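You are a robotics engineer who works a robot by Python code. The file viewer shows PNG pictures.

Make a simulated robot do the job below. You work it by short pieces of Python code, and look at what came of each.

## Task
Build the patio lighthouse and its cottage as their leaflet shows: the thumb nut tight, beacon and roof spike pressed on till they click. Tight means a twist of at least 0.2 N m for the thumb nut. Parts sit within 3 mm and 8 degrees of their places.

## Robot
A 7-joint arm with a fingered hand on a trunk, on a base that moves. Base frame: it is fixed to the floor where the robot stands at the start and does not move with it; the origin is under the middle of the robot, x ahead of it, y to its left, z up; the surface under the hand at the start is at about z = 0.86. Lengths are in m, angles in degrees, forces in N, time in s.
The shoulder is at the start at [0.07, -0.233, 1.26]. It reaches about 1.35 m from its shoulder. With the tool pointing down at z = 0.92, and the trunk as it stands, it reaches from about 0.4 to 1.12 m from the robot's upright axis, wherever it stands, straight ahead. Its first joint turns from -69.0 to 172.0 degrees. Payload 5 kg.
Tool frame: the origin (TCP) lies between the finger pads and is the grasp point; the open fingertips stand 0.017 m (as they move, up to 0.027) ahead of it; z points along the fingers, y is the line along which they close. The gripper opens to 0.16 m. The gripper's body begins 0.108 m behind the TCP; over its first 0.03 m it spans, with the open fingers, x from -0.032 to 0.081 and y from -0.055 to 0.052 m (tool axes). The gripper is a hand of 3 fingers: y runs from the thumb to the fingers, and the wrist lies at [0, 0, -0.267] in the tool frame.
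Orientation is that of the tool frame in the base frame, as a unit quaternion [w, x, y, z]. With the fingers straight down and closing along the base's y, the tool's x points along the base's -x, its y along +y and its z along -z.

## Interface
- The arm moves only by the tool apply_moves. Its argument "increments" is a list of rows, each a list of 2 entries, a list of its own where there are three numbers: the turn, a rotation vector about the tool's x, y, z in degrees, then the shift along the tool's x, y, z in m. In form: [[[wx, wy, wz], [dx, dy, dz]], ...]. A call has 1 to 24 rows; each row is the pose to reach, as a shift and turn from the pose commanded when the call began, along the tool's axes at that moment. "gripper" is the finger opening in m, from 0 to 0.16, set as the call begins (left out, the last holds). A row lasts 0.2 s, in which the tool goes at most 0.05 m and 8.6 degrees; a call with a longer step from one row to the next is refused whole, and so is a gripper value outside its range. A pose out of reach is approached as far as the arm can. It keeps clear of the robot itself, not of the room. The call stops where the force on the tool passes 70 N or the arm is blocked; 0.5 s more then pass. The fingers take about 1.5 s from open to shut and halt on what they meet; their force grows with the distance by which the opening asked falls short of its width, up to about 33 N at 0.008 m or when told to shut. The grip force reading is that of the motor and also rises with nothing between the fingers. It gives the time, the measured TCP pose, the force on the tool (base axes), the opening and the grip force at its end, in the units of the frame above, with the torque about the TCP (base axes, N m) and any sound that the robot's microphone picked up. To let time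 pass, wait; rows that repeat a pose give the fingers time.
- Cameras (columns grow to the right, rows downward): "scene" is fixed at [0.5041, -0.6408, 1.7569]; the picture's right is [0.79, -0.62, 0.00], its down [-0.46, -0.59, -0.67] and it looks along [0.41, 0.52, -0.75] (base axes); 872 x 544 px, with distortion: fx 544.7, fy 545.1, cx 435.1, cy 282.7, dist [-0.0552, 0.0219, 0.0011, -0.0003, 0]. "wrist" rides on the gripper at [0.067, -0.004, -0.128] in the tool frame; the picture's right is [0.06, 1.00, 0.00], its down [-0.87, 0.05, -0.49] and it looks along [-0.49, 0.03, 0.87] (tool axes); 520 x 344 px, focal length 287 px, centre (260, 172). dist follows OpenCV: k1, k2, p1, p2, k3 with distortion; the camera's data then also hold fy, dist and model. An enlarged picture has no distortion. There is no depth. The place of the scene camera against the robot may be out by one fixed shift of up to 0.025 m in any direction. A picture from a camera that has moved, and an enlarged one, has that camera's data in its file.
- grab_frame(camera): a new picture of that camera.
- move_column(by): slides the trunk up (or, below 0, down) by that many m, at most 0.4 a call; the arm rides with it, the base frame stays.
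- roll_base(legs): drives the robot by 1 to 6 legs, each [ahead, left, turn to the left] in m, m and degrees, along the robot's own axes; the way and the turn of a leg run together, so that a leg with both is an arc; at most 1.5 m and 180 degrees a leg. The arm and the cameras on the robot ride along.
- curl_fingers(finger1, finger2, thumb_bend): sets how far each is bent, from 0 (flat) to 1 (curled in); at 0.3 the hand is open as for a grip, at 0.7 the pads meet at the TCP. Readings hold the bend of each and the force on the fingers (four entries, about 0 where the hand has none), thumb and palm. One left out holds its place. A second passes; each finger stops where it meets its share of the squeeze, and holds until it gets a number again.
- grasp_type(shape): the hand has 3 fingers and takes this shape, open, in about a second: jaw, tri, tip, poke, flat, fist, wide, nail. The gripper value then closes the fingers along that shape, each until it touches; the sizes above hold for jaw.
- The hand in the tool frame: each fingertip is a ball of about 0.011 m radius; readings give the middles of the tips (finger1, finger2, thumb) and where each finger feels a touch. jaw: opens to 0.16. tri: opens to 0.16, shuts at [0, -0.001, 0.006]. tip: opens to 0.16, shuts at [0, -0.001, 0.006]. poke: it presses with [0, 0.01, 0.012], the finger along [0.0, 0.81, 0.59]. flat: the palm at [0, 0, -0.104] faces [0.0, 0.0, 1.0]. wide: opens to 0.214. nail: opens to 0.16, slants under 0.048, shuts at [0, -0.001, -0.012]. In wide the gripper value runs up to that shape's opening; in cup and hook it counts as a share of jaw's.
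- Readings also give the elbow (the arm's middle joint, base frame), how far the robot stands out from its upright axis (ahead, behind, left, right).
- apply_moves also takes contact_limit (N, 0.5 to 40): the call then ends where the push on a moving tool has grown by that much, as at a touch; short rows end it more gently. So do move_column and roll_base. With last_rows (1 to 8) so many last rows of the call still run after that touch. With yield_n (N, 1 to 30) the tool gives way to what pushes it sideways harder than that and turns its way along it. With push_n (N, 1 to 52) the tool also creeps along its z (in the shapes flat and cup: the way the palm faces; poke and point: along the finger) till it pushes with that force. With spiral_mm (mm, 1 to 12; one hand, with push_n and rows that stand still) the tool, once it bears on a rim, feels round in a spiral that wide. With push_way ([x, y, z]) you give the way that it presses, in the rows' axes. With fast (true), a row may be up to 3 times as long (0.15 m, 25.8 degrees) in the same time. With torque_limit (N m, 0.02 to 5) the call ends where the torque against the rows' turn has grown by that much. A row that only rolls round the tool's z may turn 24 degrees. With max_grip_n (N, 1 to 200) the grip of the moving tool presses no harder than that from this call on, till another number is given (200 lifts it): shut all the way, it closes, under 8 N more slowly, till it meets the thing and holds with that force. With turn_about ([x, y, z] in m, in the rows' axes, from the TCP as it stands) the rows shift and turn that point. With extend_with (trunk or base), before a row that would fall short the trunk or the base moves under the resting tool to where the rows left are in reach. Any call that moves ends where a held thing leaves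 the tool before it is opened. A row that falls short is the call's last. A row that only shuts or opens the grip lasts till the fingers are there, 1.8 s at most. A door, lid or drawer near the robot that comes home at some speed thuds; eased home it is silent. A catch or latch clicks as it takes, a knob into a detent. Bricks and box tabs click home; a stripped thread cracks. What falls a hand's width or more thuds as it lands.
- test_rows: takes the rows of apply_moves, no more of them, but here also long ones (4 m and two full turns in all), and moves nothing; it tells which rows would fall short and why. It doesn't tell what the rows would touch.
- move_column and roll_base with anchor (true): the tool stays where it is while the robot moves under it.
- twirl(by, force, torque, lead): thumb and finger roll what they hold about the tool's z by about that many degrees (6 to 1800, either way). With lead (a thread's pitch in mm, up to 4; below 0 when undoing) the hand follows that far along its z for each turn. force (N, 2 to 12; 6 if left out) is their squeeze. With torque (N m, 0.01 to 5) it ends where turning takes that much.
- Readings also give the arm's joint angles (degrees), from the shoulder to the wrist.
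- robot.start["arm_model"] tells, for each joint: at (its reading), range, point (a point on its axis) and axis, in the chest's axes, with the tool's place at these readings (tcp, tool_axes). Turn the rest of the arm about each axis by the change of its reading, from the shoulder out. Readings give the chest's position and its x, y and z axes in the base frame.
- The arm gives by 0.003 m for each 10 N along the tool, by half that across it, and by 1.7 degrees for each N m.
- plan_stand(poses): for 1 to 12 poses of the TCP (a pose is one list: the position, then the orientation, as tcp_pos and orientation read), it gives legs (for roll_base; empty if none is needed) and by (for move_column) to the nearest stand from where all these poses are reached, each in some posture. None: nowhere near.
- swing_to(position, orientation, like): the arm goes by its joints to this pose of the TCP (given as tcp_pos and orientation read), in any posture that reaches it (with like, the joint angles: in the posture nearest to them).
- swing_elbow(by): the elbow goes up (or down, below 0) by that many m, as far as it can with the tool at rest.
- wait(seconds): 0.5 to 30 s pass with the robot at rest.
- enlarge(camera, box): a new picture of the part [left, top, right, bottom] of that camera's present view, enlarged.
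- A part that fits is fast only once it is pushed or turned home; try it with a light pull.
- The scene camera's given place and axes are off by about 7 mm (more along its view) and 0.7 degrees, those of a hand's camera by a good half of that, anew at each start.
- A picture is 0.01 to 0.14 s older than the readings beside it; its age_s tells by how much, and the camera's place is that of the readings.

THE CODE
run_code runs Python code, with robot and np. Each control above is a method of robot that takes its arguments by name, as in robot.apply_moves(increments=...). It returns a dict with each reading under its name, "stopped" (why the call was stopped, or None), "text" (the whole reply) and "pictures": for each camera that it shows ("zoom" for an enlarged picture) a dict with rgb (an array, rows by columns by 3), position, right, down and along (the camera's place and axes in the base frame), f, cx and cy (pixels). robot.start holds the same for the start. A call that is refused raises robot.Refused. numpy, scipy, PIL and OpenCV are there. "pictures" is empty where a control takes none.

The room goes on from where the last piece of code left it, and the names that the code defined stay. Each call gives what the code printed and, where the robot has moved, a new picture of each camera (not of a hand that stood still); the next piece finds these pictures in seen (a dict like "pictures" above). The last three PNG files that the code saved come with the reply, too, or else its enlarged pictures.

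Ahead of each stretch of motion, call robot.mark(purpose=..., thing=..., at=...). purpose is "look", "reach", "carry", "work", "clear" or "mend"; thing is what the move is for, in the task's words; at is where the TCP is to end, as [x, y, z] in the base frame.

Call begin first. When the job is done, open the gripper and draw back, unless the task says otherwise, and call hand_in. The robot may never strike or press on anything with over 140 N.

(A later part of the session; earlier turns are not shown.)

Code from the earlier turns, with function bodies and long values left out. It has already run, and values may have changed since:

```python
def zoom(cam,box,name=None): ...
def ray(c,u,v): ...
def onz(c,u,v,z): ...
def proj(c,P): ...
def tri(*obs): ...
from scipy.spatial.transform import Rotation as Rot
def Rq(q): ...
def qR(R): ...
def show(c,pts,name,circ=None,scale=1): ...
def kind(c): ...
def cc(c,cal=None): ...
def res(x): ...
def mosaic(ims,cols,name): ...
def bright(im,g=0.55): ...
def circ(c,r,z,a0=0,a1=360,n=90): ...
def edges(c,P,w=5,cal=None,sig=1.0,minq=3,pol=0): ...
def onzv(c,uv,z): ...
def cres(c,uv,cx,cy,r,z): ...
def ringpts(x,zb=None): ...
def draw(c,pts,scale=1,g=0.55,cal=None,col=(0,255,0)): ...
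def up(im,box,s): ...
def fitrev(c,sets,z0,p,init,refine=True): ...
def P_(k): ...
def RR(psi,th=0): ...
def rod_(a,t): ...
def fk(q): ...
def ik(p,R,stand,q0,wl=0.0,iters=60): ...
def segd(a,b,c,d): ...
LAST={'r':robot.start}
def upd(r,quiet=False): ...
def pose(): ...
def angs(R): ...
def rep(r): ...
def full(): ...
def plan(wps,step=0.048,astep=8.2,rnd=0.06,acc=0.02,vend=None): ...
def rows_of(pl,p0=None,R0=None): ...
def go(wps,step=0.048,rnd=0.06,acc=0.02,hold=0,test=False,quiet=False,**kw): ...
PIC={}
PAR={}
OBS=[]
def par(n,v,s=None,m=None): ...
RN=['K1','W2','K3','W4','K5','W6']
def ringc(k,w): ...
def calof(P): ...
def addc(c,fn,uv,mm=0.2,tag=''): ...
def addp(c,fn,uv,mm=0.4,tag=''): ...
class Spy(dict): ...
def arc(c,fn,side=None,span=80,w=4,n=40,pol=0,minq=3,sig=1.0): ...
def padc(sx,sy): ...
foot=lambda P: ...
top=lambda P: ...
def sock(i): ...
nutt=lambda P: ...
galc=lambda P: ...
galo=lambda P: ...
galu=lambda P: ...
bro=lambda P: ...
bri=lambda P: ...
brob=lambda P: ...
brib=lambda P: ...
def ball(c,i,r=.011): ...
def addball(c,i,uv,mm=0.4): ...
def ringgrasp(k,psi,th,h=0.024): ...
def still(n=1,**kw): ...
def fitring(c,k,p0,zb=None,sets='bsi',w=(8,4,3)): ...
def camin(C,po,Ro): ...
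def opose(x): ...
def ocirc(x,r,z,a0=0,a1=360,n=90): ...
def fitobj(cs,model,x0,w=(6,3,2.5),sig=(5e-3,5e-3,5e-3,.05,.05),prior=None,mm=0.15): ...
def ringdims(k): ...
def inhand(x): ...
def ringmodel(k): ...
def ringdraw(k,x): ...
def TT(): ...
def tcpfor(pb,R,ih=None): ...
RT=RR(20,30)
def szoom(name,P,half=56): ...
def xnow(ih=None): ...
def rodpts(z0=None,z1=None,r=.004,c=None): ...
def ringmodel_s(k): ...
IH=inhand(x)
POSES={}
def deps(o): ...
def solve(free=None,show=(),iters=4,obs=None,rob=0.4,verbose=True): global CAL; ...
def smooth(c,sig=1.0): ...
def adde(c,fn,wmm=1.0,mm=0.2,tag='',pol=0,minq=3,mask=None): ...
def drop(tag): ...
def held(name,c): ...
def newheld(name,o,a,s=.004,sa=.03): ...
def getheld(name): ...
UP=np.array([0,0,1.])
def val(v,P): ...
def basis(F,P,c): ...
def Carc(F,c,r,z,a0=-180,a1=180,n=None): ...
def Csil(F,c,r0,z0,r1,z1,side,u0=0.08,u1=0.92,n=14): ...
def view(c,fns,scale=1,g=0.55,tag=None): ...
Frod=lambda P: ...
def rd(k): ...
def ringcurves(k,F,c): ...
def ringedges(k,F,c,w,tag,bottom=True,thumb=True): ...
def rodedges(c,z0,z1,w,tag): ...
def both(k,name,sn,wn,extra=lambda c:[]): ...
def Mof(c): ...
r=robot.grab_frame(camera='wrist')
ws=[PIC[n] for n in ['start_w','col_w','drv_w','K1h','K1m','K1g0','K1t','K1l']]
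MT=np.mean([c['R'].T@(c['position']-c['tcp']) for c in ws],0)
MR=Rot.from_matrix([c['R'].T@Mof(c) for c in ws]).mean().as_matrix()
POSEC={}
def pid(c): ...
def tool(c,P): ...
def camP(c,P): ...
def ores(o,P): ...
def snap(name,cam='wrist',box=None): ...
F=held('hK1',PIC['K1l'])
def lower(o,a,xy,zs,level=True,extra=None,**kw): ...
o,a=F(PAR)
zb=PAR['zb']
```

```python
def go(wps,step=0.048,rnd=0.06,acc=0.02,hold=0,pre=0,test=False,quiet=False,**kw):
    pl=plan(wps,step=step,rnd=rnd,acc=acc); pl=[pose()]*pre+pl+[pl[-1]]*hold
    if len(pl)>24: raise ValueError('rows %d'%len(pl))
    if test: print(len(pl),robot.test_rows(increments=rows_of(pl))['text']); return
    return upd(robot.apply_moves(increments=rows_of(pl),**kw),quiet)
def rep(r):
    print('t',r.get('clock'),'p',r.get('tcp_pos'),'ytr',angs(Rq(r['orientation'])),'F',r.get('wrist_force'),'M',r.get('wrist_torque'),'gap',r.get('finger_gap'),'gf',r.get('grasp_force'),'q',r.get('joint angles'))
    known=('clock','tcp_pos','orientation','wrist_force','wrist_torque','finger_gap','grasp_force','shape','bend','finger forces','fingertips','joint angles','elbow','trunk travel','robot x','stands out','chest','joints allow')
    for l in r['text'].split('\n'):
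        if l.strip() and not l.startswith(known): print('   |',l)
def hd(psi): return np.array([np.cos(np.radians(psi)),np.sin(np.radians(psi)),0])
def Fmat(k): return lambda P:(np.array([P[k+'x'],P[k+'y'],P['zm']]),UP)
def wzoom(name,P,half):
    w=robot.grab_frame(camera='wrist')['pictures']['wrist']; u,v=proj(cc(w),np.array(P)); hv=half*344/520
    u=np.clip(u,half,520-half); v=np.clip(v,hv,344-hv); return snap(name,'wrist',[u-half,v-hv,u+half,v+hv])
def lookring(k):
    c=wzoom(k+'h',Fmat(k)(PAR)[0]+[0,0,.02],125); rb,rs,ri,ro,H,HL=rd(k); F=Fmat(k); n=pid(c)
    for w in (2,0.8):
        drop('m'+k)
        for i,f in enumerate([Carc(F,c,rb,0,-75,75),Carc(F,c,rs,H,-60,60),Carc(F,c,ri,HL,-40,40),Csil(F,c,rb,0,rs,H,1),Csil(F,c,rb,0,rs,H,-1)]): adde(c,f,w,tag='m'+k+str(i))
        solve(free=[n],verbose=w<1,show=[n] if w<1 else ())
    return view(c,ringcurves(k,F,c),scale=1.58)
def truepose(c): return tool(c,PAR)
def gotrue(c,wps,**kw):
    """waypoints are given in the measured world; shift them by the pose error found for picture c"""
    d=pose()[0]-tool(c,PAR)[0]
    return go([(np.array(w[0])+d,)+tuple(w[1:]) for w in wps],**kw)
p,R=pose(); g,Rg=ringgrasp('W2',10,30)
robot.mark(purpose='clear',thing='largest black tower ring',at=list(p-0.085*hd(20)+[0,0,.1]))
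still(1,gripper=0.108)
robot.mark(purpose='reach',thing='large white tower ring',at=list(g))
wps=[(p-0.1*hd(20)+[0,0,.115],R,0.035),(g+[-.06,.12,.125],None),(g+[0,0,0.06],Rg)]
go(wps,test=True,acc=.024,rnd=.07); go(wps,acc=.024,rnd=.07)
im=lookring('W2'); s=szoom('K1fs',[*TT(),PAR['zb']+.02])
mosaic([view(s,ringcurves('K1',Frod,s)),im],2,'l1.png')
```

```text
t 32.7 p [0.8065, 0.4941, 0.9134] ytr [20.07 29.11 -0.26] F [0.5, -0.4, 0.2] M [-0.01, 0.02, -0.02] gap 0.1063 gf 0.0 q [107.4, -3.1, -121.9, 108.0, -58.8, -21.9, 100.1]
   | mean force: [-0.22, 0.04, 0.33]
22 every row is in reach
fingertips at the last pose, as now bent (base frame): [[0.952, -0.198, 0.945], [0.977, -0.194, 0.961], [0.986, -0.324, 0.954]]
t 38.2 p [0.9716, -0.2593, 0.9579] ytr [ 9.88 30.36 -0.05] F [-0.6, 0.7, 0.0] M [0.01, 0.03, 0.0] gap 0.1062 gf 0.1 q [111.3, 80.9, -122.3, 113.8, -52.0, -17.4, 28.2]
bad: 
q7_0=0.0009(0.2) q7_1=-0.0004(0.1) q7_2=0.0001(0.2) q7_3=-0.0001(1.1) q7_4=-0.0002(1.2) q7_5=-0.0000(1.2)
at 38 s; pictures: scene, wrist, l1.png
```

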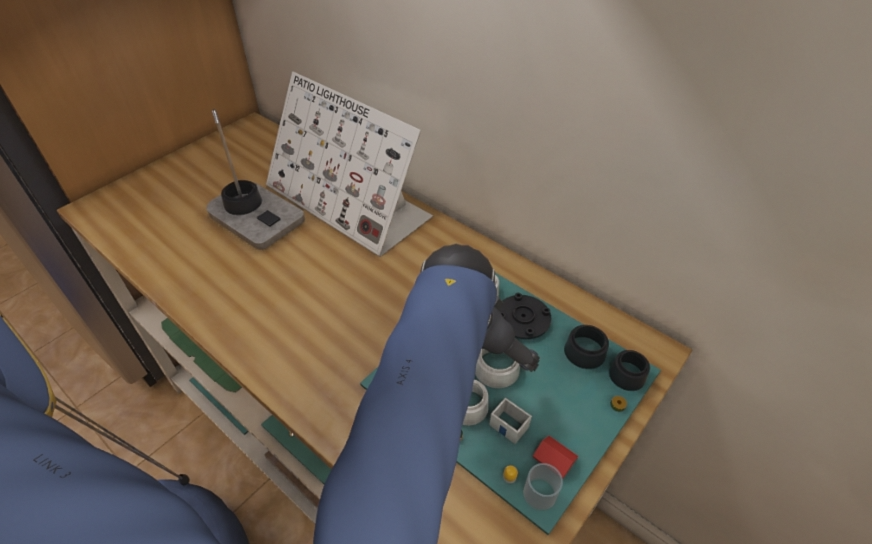

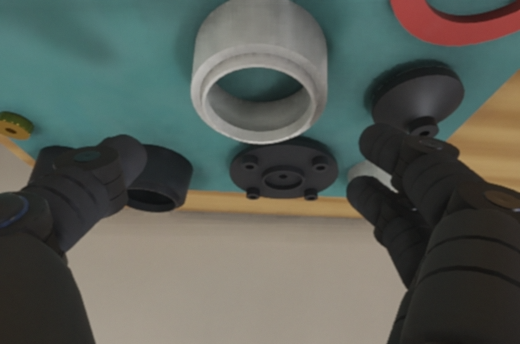

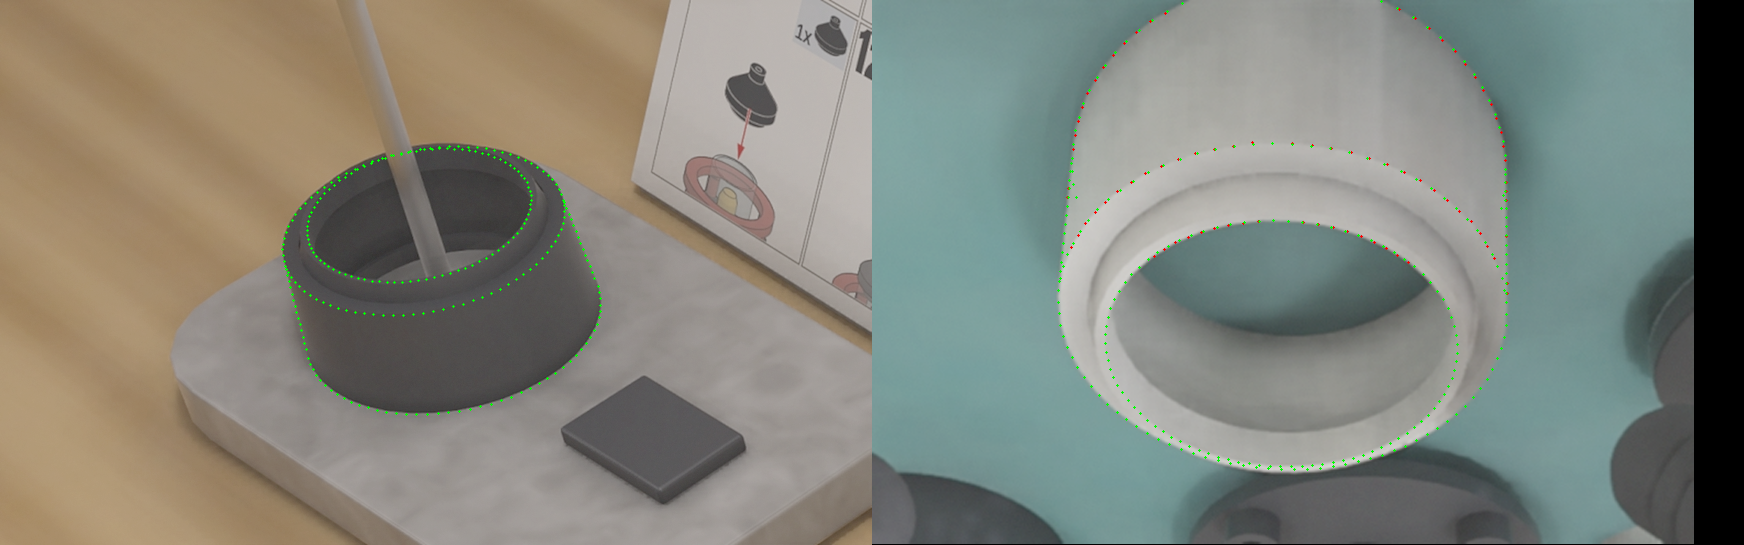

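```python
snap('roofw',box=[350,45,490,150]); snap('galw',box=[215,125,355,215]); snap('railw',box=[380,0,520,80])
def closeon(n): return still(1,gripper=0.0,max_grip_n=n)
def ringguess(name,th=30):
    t=np.radians(th); newheld(name,[0.0103,-0.0027,0.0281],[-0.493,0.005])
def pickring(k,psi):
    g,Rg=ringgrasp(k,psi,30)
    r=gotrue(PIC[k+'h'],[(np.r_[g[:2],g[2]+.04],Rg),(g,Rg)],step=0.01,rnd=0.01,contact_limit=5)
    if r['stopped']: return False
    r=closeon(15); ringguess('h'+k); return True
def carryring(k,mid=True):
    global IH
    IH=getheld('h'+k); p,R=pose(); top_=tcpfor([*TT(),PAR['rodz']+0.025],RT)
    robot.mark(purpose='carry',thing=THING[k],at=list(tcpfor([*TT(),PAR['zb']+RN.index(k)*PAR['H']],RT)))
    wps=[(p+[0,0,0.075],R),(top_+[0.04,-0.2,0.0],None),(top_,RT)]
    go(wps,step=0.0495,acc=0.028,rnd=0.1)
    c=snap(k+'t',box=[130,0,390,240]); s=szoom(k+'ts',xnow()[:3]+[0,0,.01])
    for w in (2.5,1.0,0.7):
        drop('h'+k)
        for cc_ in (c,s): ringedges(k,held('h'+k,cc_),cc_,w,'h'+k+'t'+kind(cc_)[0]); rodedges(cc_,0.205,0.225,w,'h'+k+'trod')
        solve(free=['h'+k,pid(c)],show=['h'+k] if w<1 else (),verbose=w<1)
    print(held('h'+k,c)(PAR),TT())
    return both(k,'h'+k,k+'ts',k+'t')
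THING={'K1':'largest black tower ring','W2':'large white tower ring','K3':'middle black tower ring','W4':'middle white tower ring','K5':'small black tower ring','W6':'small white tower ring'}
if pickring('W2',10): mosaic(carryring('W2'),2,'l1.png')
```

```text
t 41.0 p [0.9735, -0.2583, 0.8983] ytr [10.04 29.87  0.18] F [0.7, 0.7, -0.4] M [-0.01, -0.03, 0.01] gap 0.1062 gf 0.1 q [103.7, 79.3, -121.5, 111.7, -45.9, -19.5, 26.3]
t 43.1 p [0.9736, -0.2583, 0.8986] ytr [10.04 29.87  0.18] F [-0.5, 0.4, 0.5] M [-0.01, 0.02, -0.01] gap 0.0759 gf 15.4 q [103.8, 79.3, -121.5, 111.7, -45.9, -19.5, 26.2]
   | mean force: [0.03, -0.05, 0.16]
   | touch: [[0.0144, 0.0385, 0.0063], [-0.0129, 0.0374, 0.0062], [-0.0005, -0.0433, 0.0065]]
t 48.2 p [0.8076, 0.4933, 1.1999] ytr [20.07 30.12 -0.56] F [-0.1, 0.4, -1.0] M [-0.01, -0.01, -0.03] gap 0.0757 gf 14.9 q [125.1, 4.5, -105.5, 110.5, -69.4, -1.6, 97.6]
   | touch: [[0.0147, 0.0382, 0.0069], [-0.0138, 0.0378, 0.0064], [-0.0008, -0.0432, 0.0058]]
bad: hW2tw2:0.61
hW2x=0.0115(0.1) hW2y=-0.0019(0.1) hW2z=0.0273(0.2) hW2a=-0.4936(2.3) hW2b=-0.0067(3.3)
(array([0.8112, 0.4929, 1.1707]), array([-0.0003, -0.0176,  0.9998])) [0.811  0.4928]
at 48 s; pictures: scene, wrist, l1.png
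```

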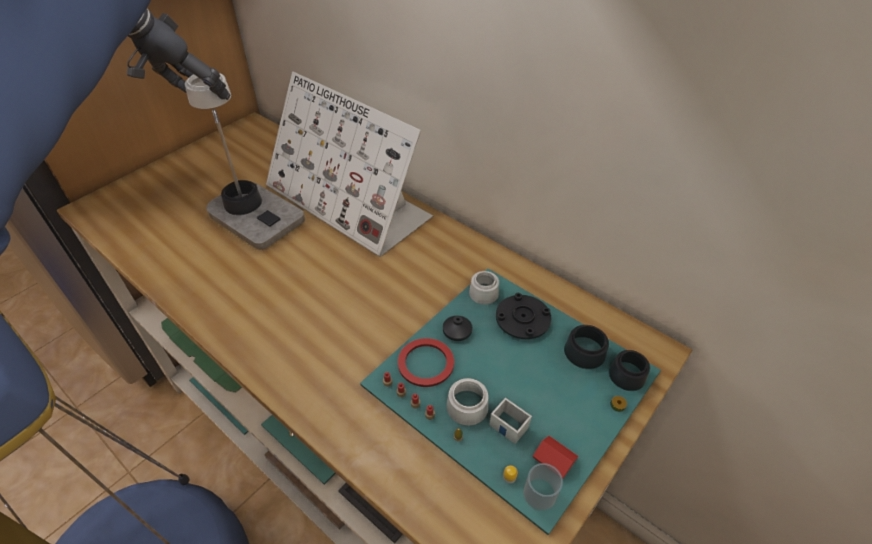

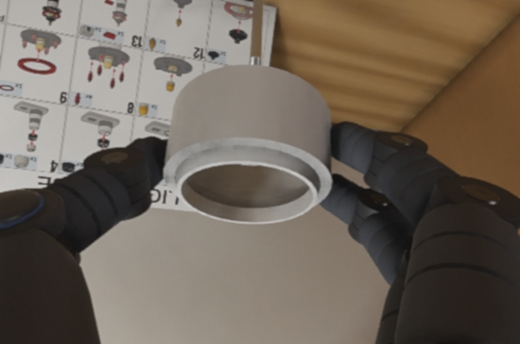

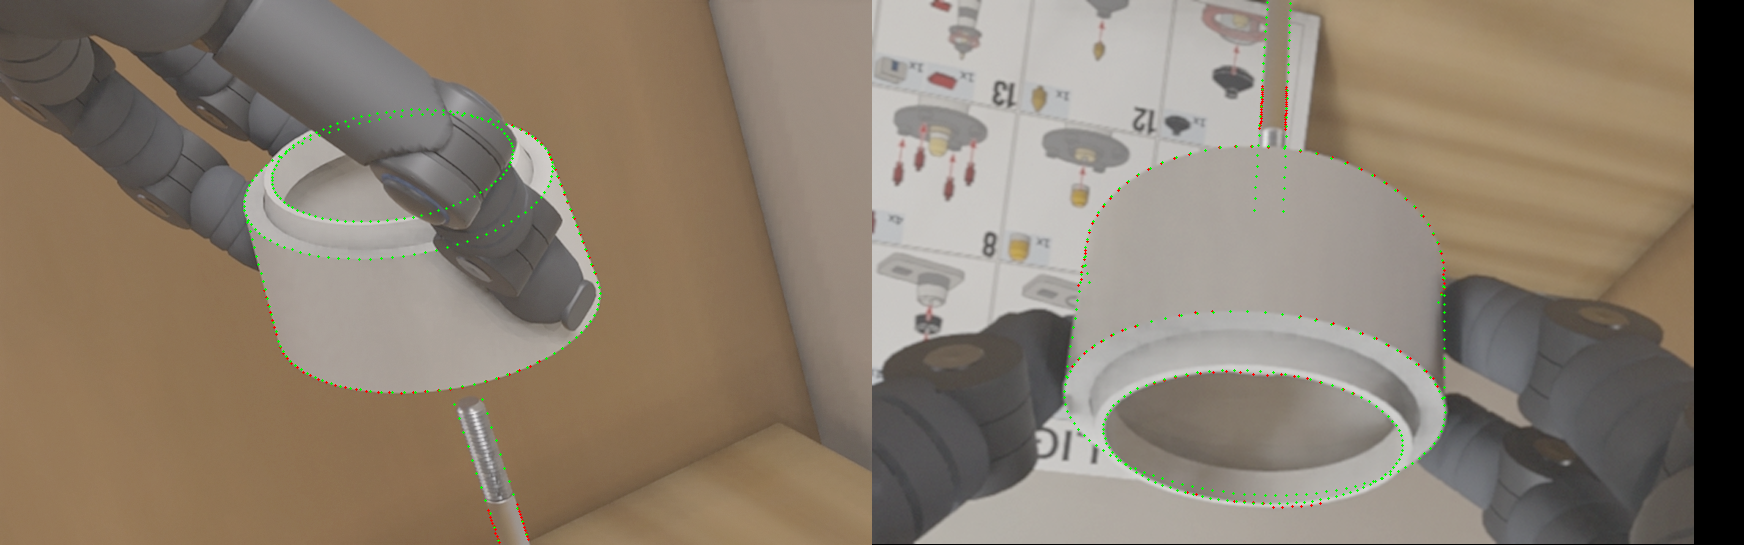

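```python
def ease(z0,z1,step=0.025,acc=0.012):
    L=abs(z1-z0); v=min(step,np.sqrt(acc*L)); Tt=L/v+v/acc; n=int(np.ceil(Tt)); t=np.arange(1,n+1)*Tt/n; ta=v/acc
    s=np.where(t<ta,.5*acc*t*t,np.where(t<Tt-ta,v*(t-ta/2),L-.5*acc*(Tt-t)**2)); return z0+np.sign(z1-z0)*s
def glide(o,a,tgt,step=0.025,acc=0.012,extra=None,lead=1.0,**kw):
    """take the held part (o,a) to tgt, levelled; sideways fix is complete at the share lead of the way"""
    p,R=pose(); rv=np.cross(a,UP); Dq=Rot.from_rotvec(rv) if extra is None else Rot.from_matrix(extra)*Rot.from_rotvec(rv); tgt=np.array(tgt)
    L=np.linalg.norm(tgt-o); us=ease(0,L,step,acc)/L; pl=[]
    for u in us:
        v=min(1,u/lead); D=Rot.from_rotvec(v*Dq.as_rotvec()).as_matrix(); pl.append((o+(tgt-o)*[v,v,u]+D@(p-o),D@R))
    return upd(robot.apply_moves(increments=rows_of(pl),**kw))
def thread(k):
    i=RN.index(k); zs=PAR['zb']+i*PAR['H']; o,a=held('h'+k,PIC[k+'t'])(PAR)
    glide(o,a,[*TT(),zs+0.014],lead=0.5)
    c=snap(k+'l',box=[130,0,390,240]); s=szoom(k+'ls',[*TT(),zs+.02]); zr=i*PAR['H']
    for w in (2,1.0,0.7):
        drop('h'+k+'l')
        ringedges(k,held('h'+k,c),c,min(w,1),'h'+k+'lw',bottom=k[0]=='W'); ringedges(k,held('h'+k,s),s,w,'h'+k+'ls',bottom=True)
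        if i<5: rodedges(c,zr+.062,min(zr+.09,.255),w,'h'+k+'lrod')
        solve(free=['h'+k,pid(c),pid(PIC[k+'t'])],show=['h'+k] if w<1 else (),verbose=w<1)
    o,a=held('h'+k,c)(PAR); print(o,a,TT(),zs); return o,a,zs
def seat(o,a,zs,xy=None,over=0.0035,cl=4):
    z0=pose()[0][2]; xy=TT() if xy is None else xy
    r=lower(o,a,xy,list(np.arange(o[2]-.002,zs-over,-.002)),contact_limit=cl)
    d=o[2]+pose()[0][2]-z0-zs; print('bottom above its seat: %.1f mm'%(d*1e3)); return d
o,a,zs=thread('W2'); ims=both('W2','hW2','W2ls','W2l')
if np.linalg.norm(o[:2]-TT())<0.005:
    seat(o,a,zs); szoom('W2ds',[*TT(),zs+.02]); snap('W2d',box=[130,0,390,240]); ims+=both('W2','hW2','W2ds','W2d')
mosaic(ims,2,'l1.png')
```

```text
t 51.1 p [0.8055, 0.4916, 0.9646] ytr [19.91 29.5   0.83] F [-0.5, -0.6, -1.2] M [0.0, 0.04, -0.02] gap 0.0757 gf 14.9 q [109.9, -1.6, -117.6, 109.6, -63.5, -19.2, 100.4]
   | touch: [[0.0141, 0.0389, 0.0073], [-0.0132, 0.0378, 0.0056], [-0.0012, -0.044, 0.0057]]
bad: hW2tw2:0.58 hW2lw2:0.55
hW2x=0.0117(0.1) hW2y=-0.0020(0.1) hW2z=0.0276(0.2) hW2a=-0.4984(1.8) hW2b=-0.0064(2.4)
[0.8101 0.4906 0.9351] [0.004  0.0099 0.9999] [0.811  0.4928] 0.9216639497978942
t 53.4 p [0.8069, 0.4942, 0.9522] ytr [19.91 30.05  0.45] F [1.2, -0.5, 1.2] M [-0.01, 0.02, -0.01] gap 0.0756 gf 14.9 q [109.2, -1.9, -118.6, 109.3, -62.4, -20.7, 100.5]
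   | touch: [[0.0141, 0.0386, 0.0075], [-0.0137, 0.0384, 0.0063], [-0.0007, -0.0434, 0.0053]]
   | stopped in row 8: the force on the tool changed by as much as was asked; the commanded pose now lies on the row's line, as far along as the tool got
bottom above its seat: 1.0 mm
at 53 s; pictures: scene, wrist, l1.png
```

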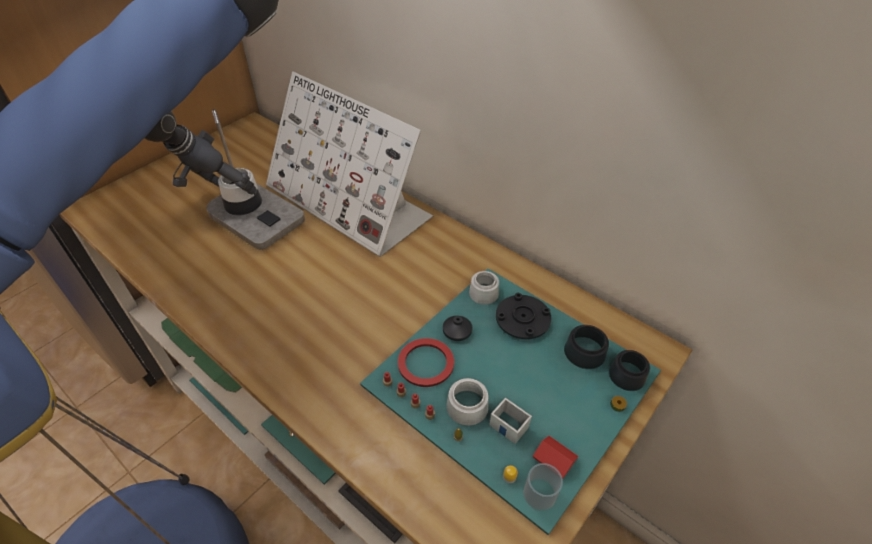

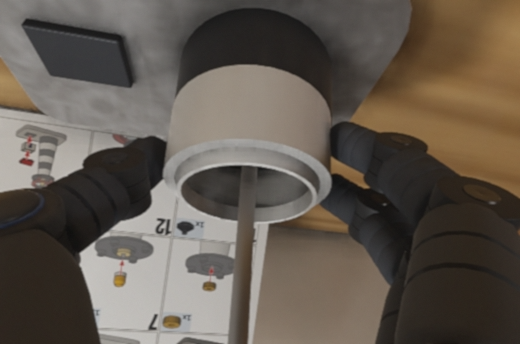

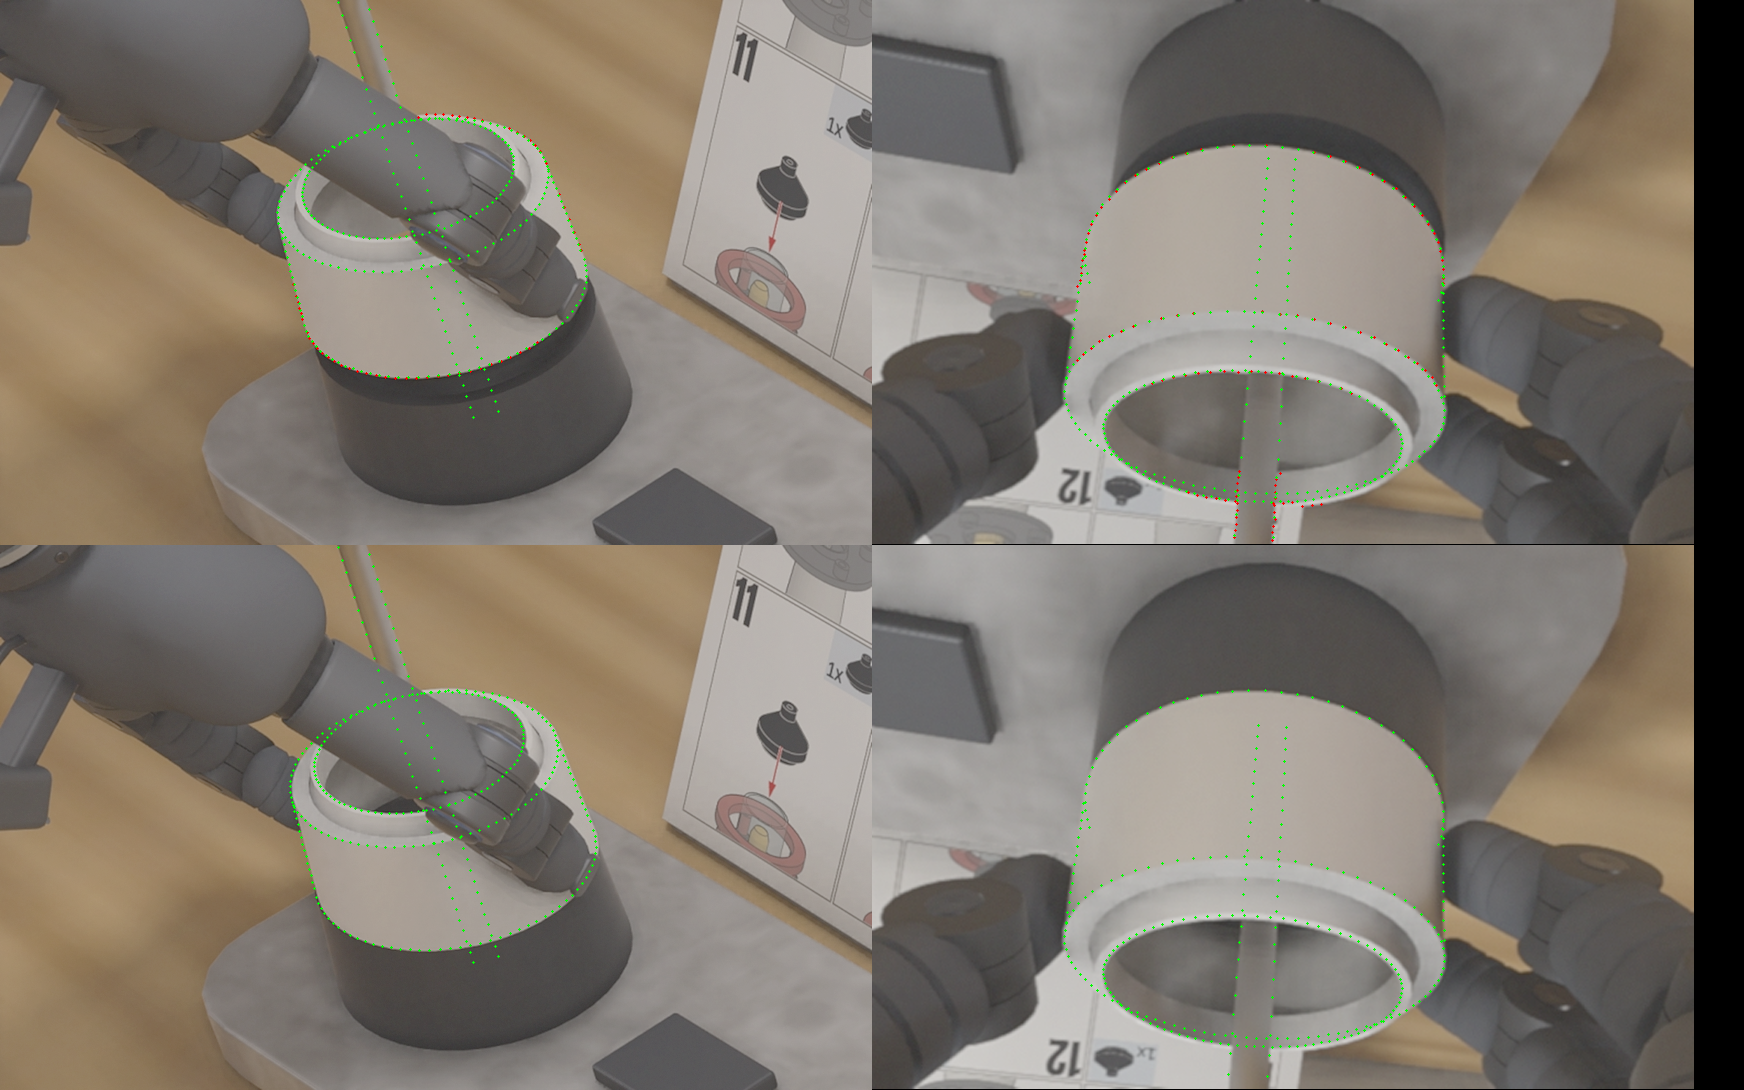

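```python
def nextring(prev,k,psi,op):
    p,R=pose(); g,Rg=ringgrasp(k,psi,30)
    robot.mark(purpose='clear',thing=THING[prev],at=list(p-0.1*hd(20)+[0,0,.1]))
    still(1,gripper=op+0.006)
    robot.mark(purpose='reach',thing=THING[k],at=list(g))
    up=0.1 if p[2]<1.03 else 0.05
    wps=[(p-0.1*hd(20)+[0,0,up],R,0.04),(g+[-.075,.12,.125],None),(g+[0,0,0.06],Rg)]
    go(wps,acc=.028,rnd=.07,step=.0495,gripper=op)
    im=lookring(k); i=RN.index(prev); s=szoom(prev+'fs',[*TT(),PAR['zb']+i*PAR['H']+.01])
    Fp=lambda P:(np.array([P['Tx'],P['Ty'],P['zb']+i*P['H']]),UP)
    return [view(s,ringcurves(prev,Fp,s)),im]
mosaic(nextring('W2','K3',-25,0.100),2,'l1.png')
```

```text
t 54.9 p [0.8068, 0.4943, 0.9522] ytr [19.94 30.07  0.34] F [-0.8, -0.2, -0.5] M [-0.01, 0.05, 0.01] gap 0.1044 gf 0.3 q [109.2, -1.9, -118.6, 109.3, -62.4, -20.8, 100.5]
   | mean force: [0.0, -0.06, 0.2]
t 60.7 p [1.1392, -0.3377, 0.956] ytr [-24.73  29.78  -0.  ] F [0.2, 0.3, -0.1] M [-0.02, -0.01, 0.03] gap 0.0982 gf 0.1 q [107.4, 62.8, -122.5, 88.1, -58.2, -17.7, 58.8]
bad: 
q11_0=-0.0003(0.2) q11_1=-0.0001(0.1) q11_2=0.0007(0.3) q11_3=0.0001(1.1) q11_4=0.0002(1.2) q11_5=-0.0000(1.2)
at 61 s; pictures: scene, wrist, l1.png
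```

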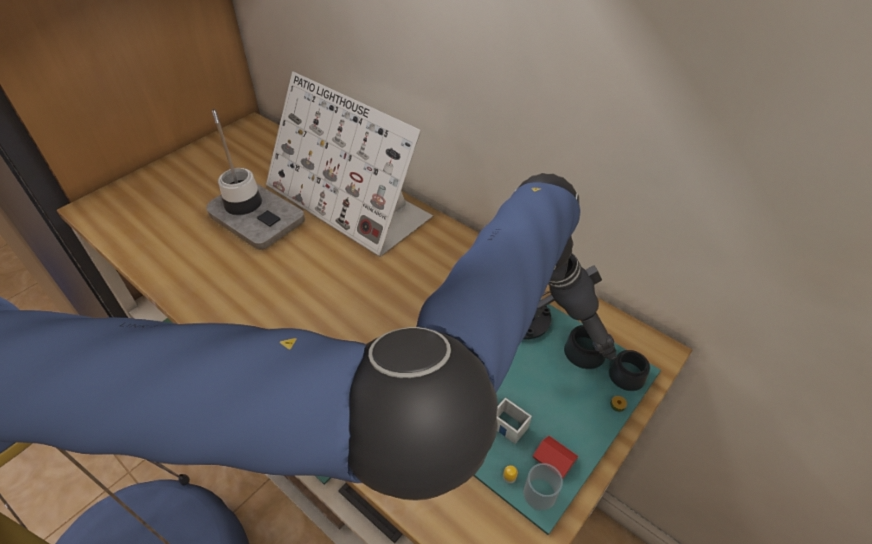

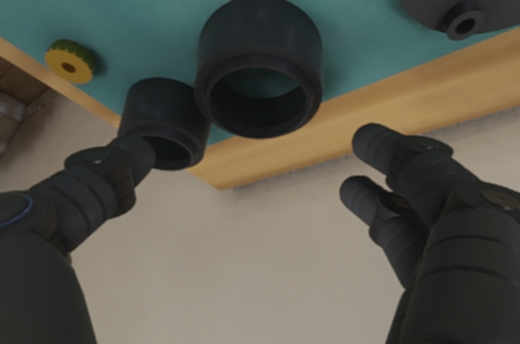

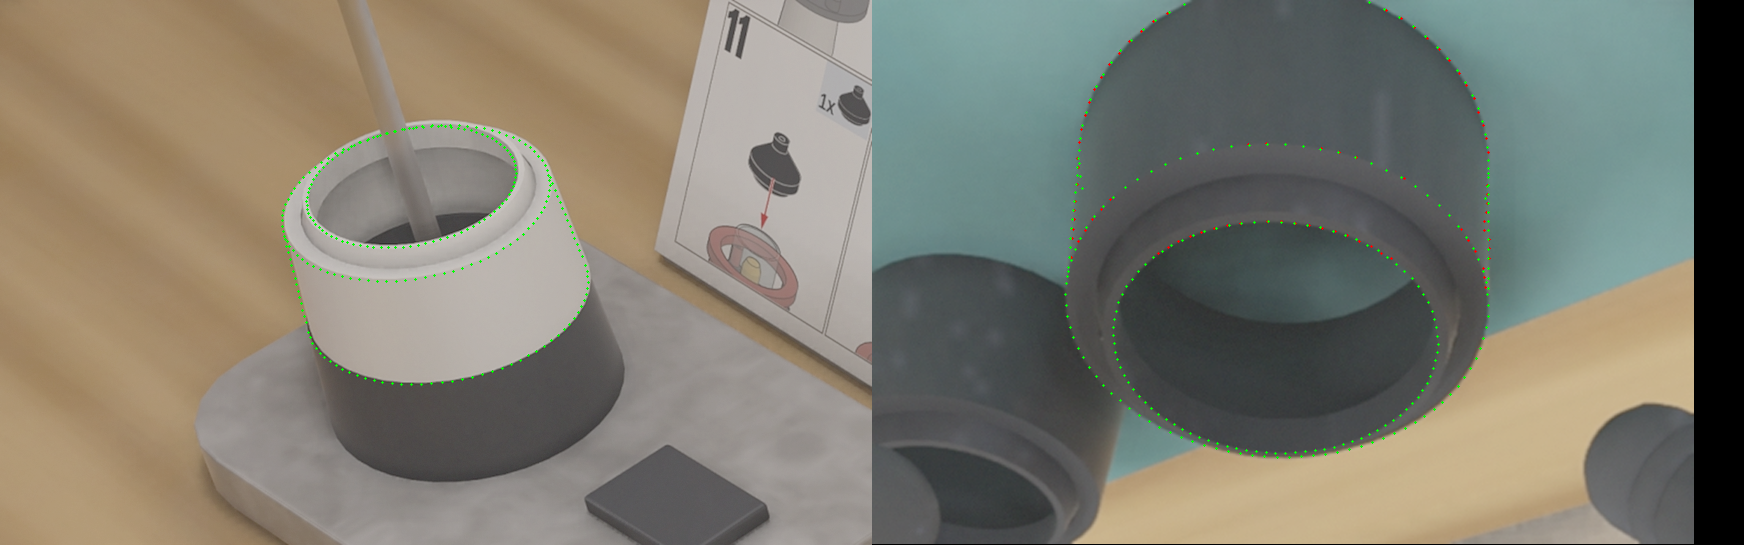

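```python
snap('nutw',box=[25,30,115,90])
def ringguess(name): newheld(name,[0.0112,-0.0022,0.0277],[-0.495,0.0])
if pickring('K3',-25): mosaic(carryring('K3'),2,'l1.png')
```

```text
t 63.6 p [1.139, -0.3378, 0.8996] ytr [-25.28  30.32   0.09] F [1.0, 0.2, -0.3] M [0.03, -0.04, -0.02] gap 0.0982 gf 0.0 q [101.8, 61.9, -122.5, 86.7, -53.2, -19.9, 58.9]
t 65.3 p [1.1389, -0.3378, 0.8996] ytr [-25.28  30.32   0.09] F [-0.2, 1.2, -0.1] M [0.0, -0.01, -0.01] gap 0.0711 gf 15.3 q [101.9, 61.9, -122.5, 86.7, -53.2, -19.9, 58.9]
   | mean force: [0.02, -0.13, -0.05]
   | touch: [[0.0135, 0.0381, 0.0082], [-0.0116, 0.0351, 0.0051], [0.0013, -0.0381, 0.0051]]
t 70.3 p [0.8061, 0.4929, 1.1998] ytr [20.18 29.82 -0.11] F [-0.6, 0.2, -0.9] M [0.02, 0.02, 0.02] gap 0.0691 gf 14.7 q [127.4, 3.6, -107.7, 110.5, -67.0, 0.0, 98.0]
   | touch: [[0.0119, 0.0382, 0.0077], [-0.0128, 0.0365, 0.0059], [0.001, -0.0395, 0.0049]]
bad: hK3ts3:0.41
hK3x=0.0125(0.1) hK3y=-0.0016(0.1) hK3z=0.0279(0.2) hK3a=-0.4874(2.2) hK3b=0.0094(3.7)
(array([0.8091, 0.4923, 1.1695]), array([-0.0137,  0.0047,  0.9999])) [0.811  0.4928]
at 70 s; pictures: scene, wrist, l1.png
```

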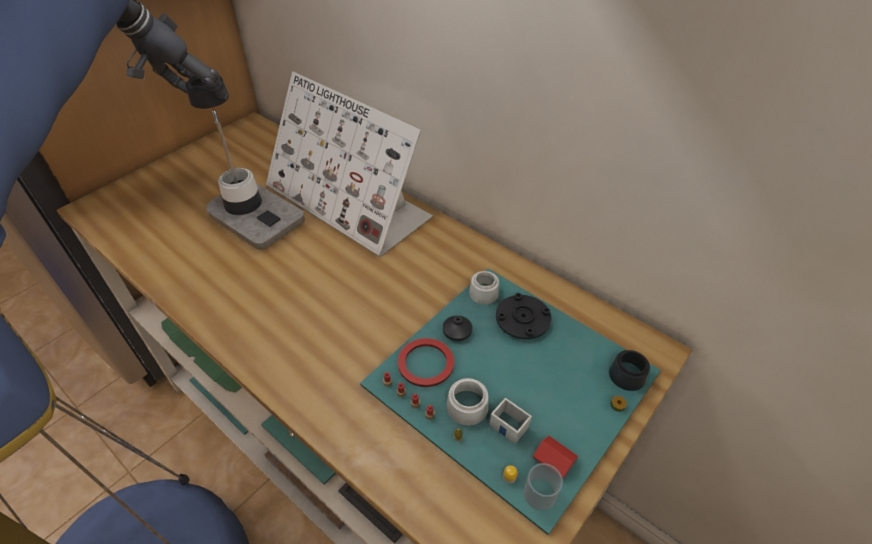

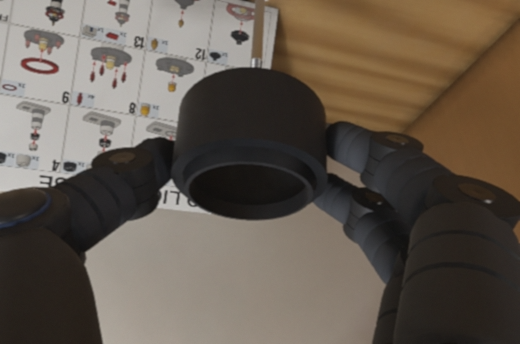

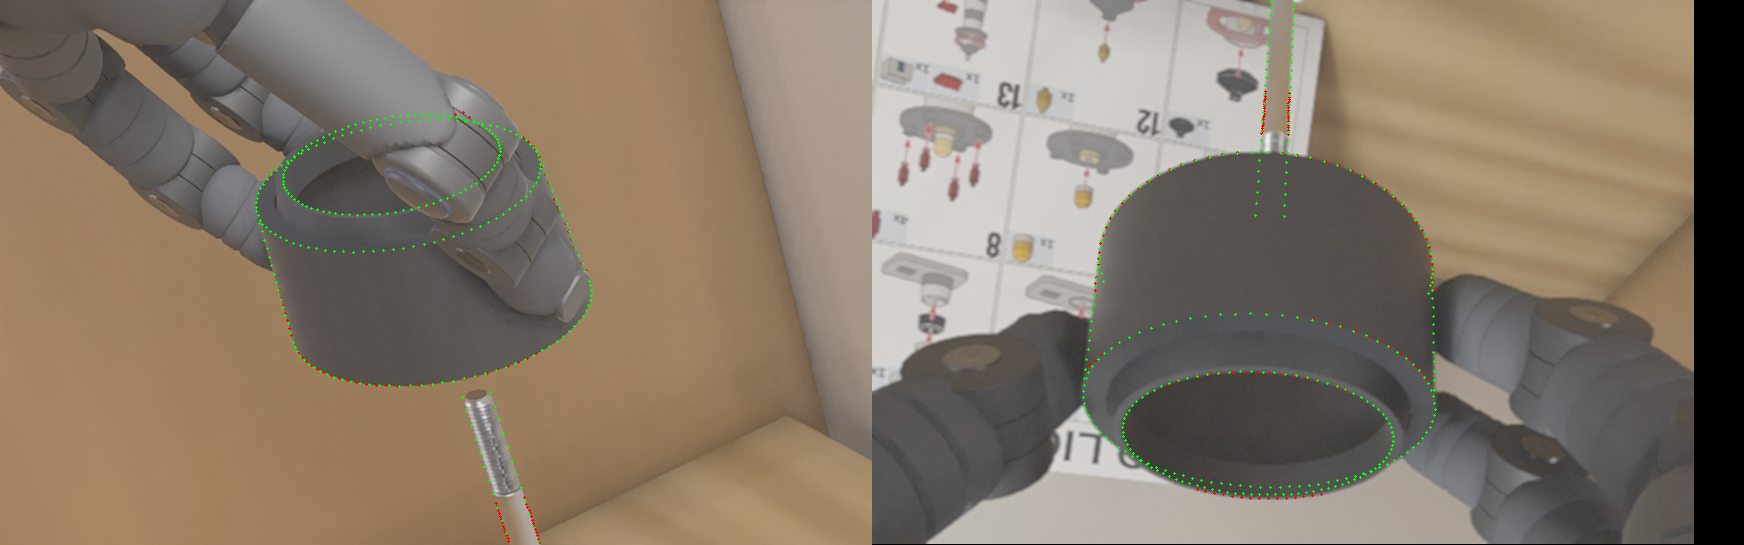

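```python
def placering(k):
    o,a,zs=thread(k); ims=both(k,'h'+k,k+'ls',k+'l')
    if np.linalg.norm(o[:2]-TT())<0.005:
        seat(o,a,zs); szoom(k+'ds',[*TT(),zs+.02]); snap(k+'d',box=[130,0,390,240]); ims+=both(k,'h'+k,k+'ds',k+'d')
    mosaic(ims,2,'l1.png')
placering('K3')
```

```text
t 73.3 p [0.8083, 0.4942, 1.0043] ytr [19.95 29.41 -0.71] F [-0.4, 0.6, -0.5] M [-0.01, -0.01, -0.02] gap 0.0691 gf 14.8 q [114.0, -0.5, -117.0, 110.7, -61.4, -15.8, 100.6]
   | touch: [[0.0132, 0.0383, 0.0082], [-0.0129, 0.0368, 0.005], [0.0009, -0.0387, 0.0051]]
bad: hK3ts3:0.47
hK3x=0.0124(0.1) hK3y=-0.0016(0.1) hK3z=0.0280(0.1) hK3a=-0.4864(1.6) hK3b=0.0084(2.7)
[0.811  0.4935 0.9734] [-0.0026 -0.0055  1.    ] [0.811  0.4928] 0.9595356014607996
t 75.6 p [0.8078, 0.4934, 0.9905] ytr [20.09 28.77 -0.43] F [0.9, 0.2, 1.7] M [-0.03, -0.04, 0.01] gap 0.0691 gf 15.2 q [113.2, -1.0, -117.9, 110.1, -60.9, -16.1, 100.4]
   | touch: [[0.0128, 0.038, 0.0081], [-0.0131, 0.0362, 0.0051], [0.0013, -0.0389, 0.0057]]
   | stopped in row 8: the force on the tool changed by as much as was asked; the commanded pose now lies on the row's line, as far along as the tool got
bottom above its seat: 0.1 mm
at 76 s; pictures: scene, wrist, l1.png
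```

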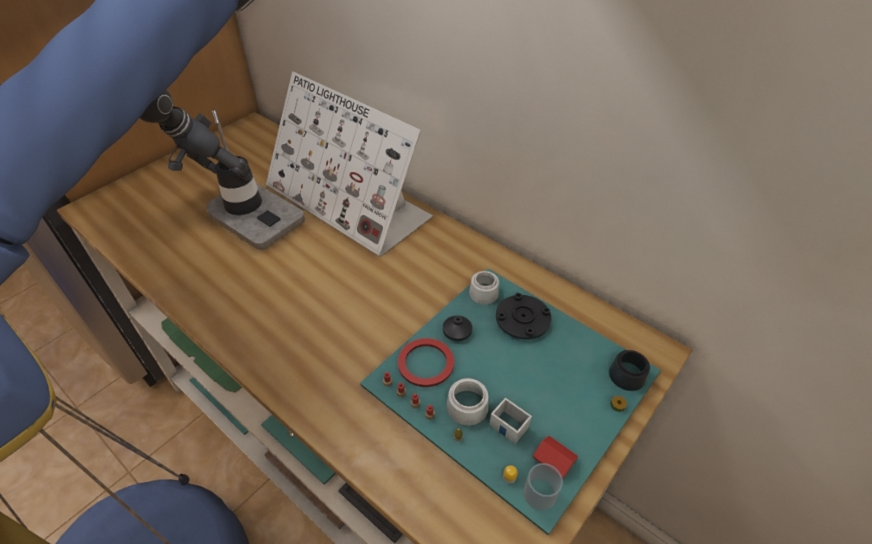

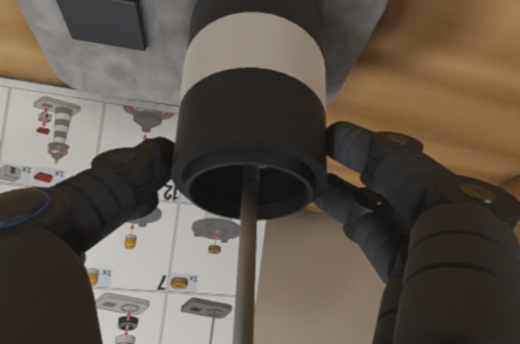

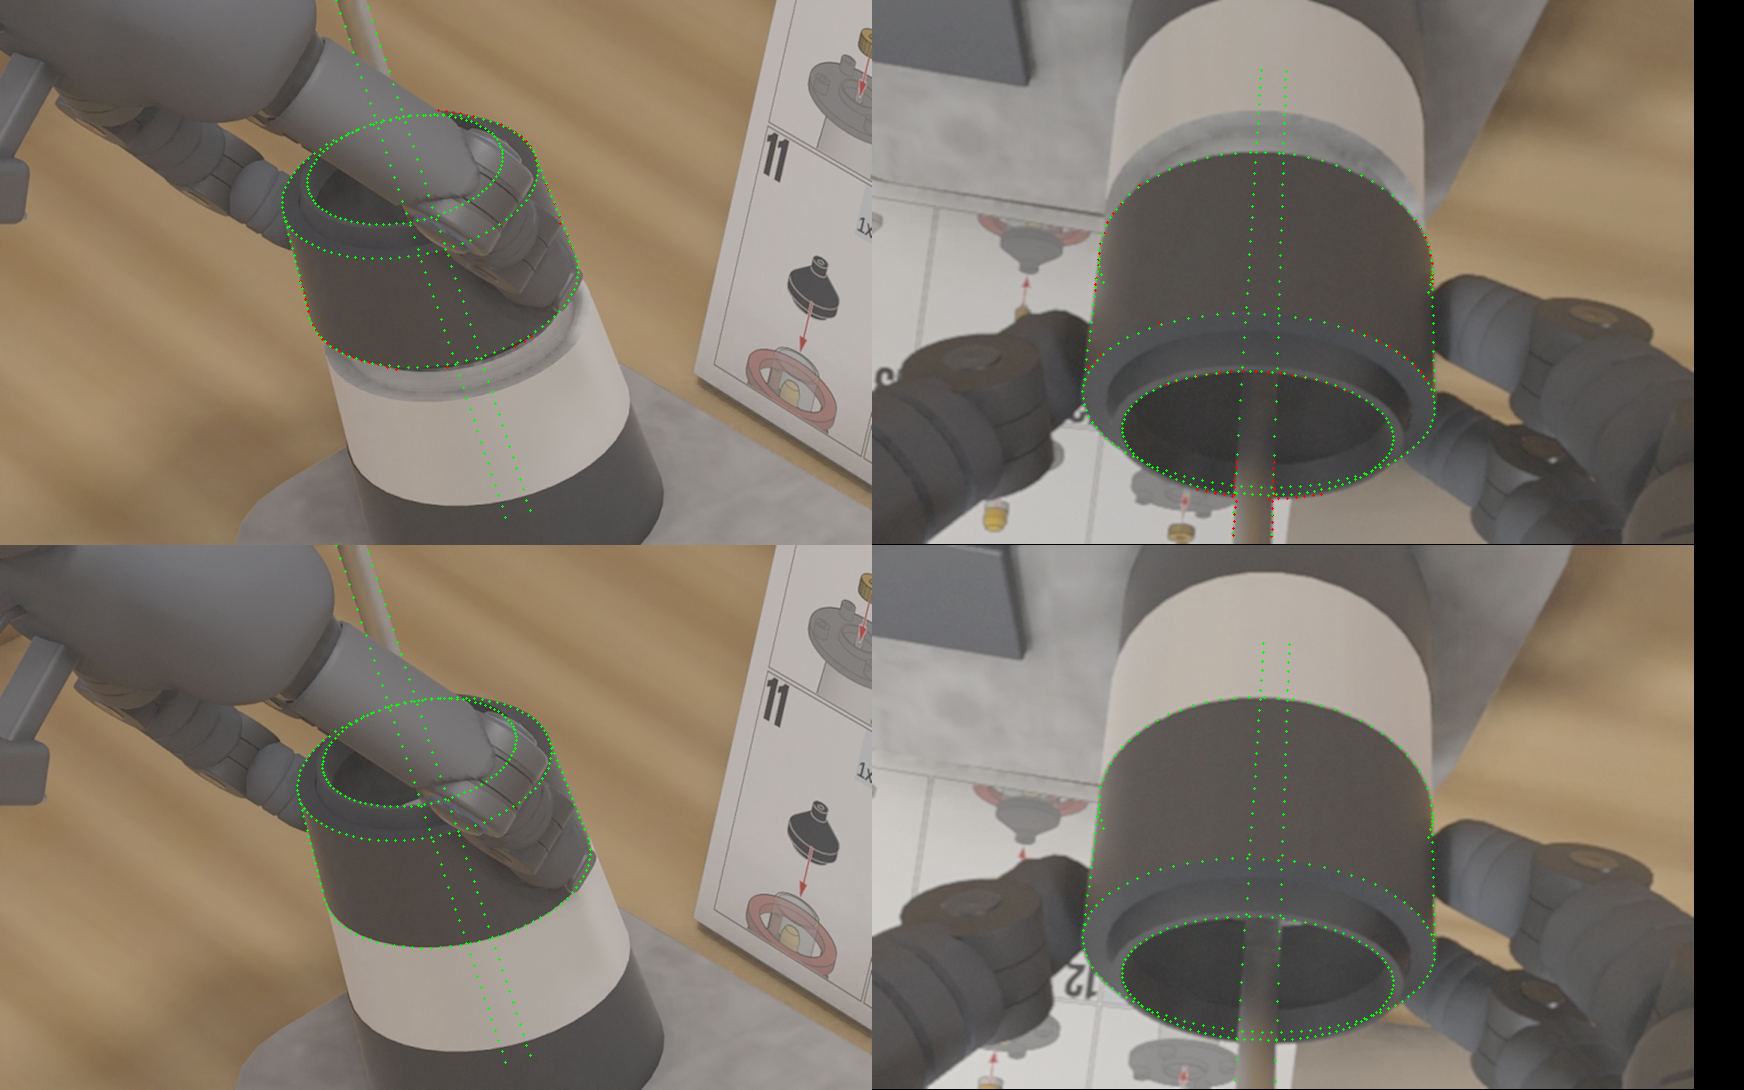

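```python
mosaic(nextring('K3','W4',-22,0.093),2,'l1.png')
```

```text
t 76.9 p [0.8076, 0.4934, 0.9902] ytr [19.86 28.89 -0.47] F [0.0, -0.1, 0.4] M [-0.03, -0.02, 0.01] gap 0.0969 gf 0.1 q [113.1, -0.9, -117.9, 110.2, -60.9, -16.2, 100.4]
   | mean force: [0.1, -0.01, 0.81]
t 80.8 p [0.7701, 0.0929, 1.0501] ytr [ 0.2  29.44 -0.3 ] F [0.4, -0.7, -0.2] M [0.01, 0.02, 0.02] gap 0.0929 gf 0.1 q [139.0, 19.5, -146.6, 144.2, -47.2, -22.1, 115.8]
   | out of reach, approached as far as the arm can: row 12 (row 12: joint 3, 4 at its end (1 is at the shoulder); short by 0.025 m and 1.0 degrees)
bad:
at 81 s; pictures: scene, wrist, l1.png
```

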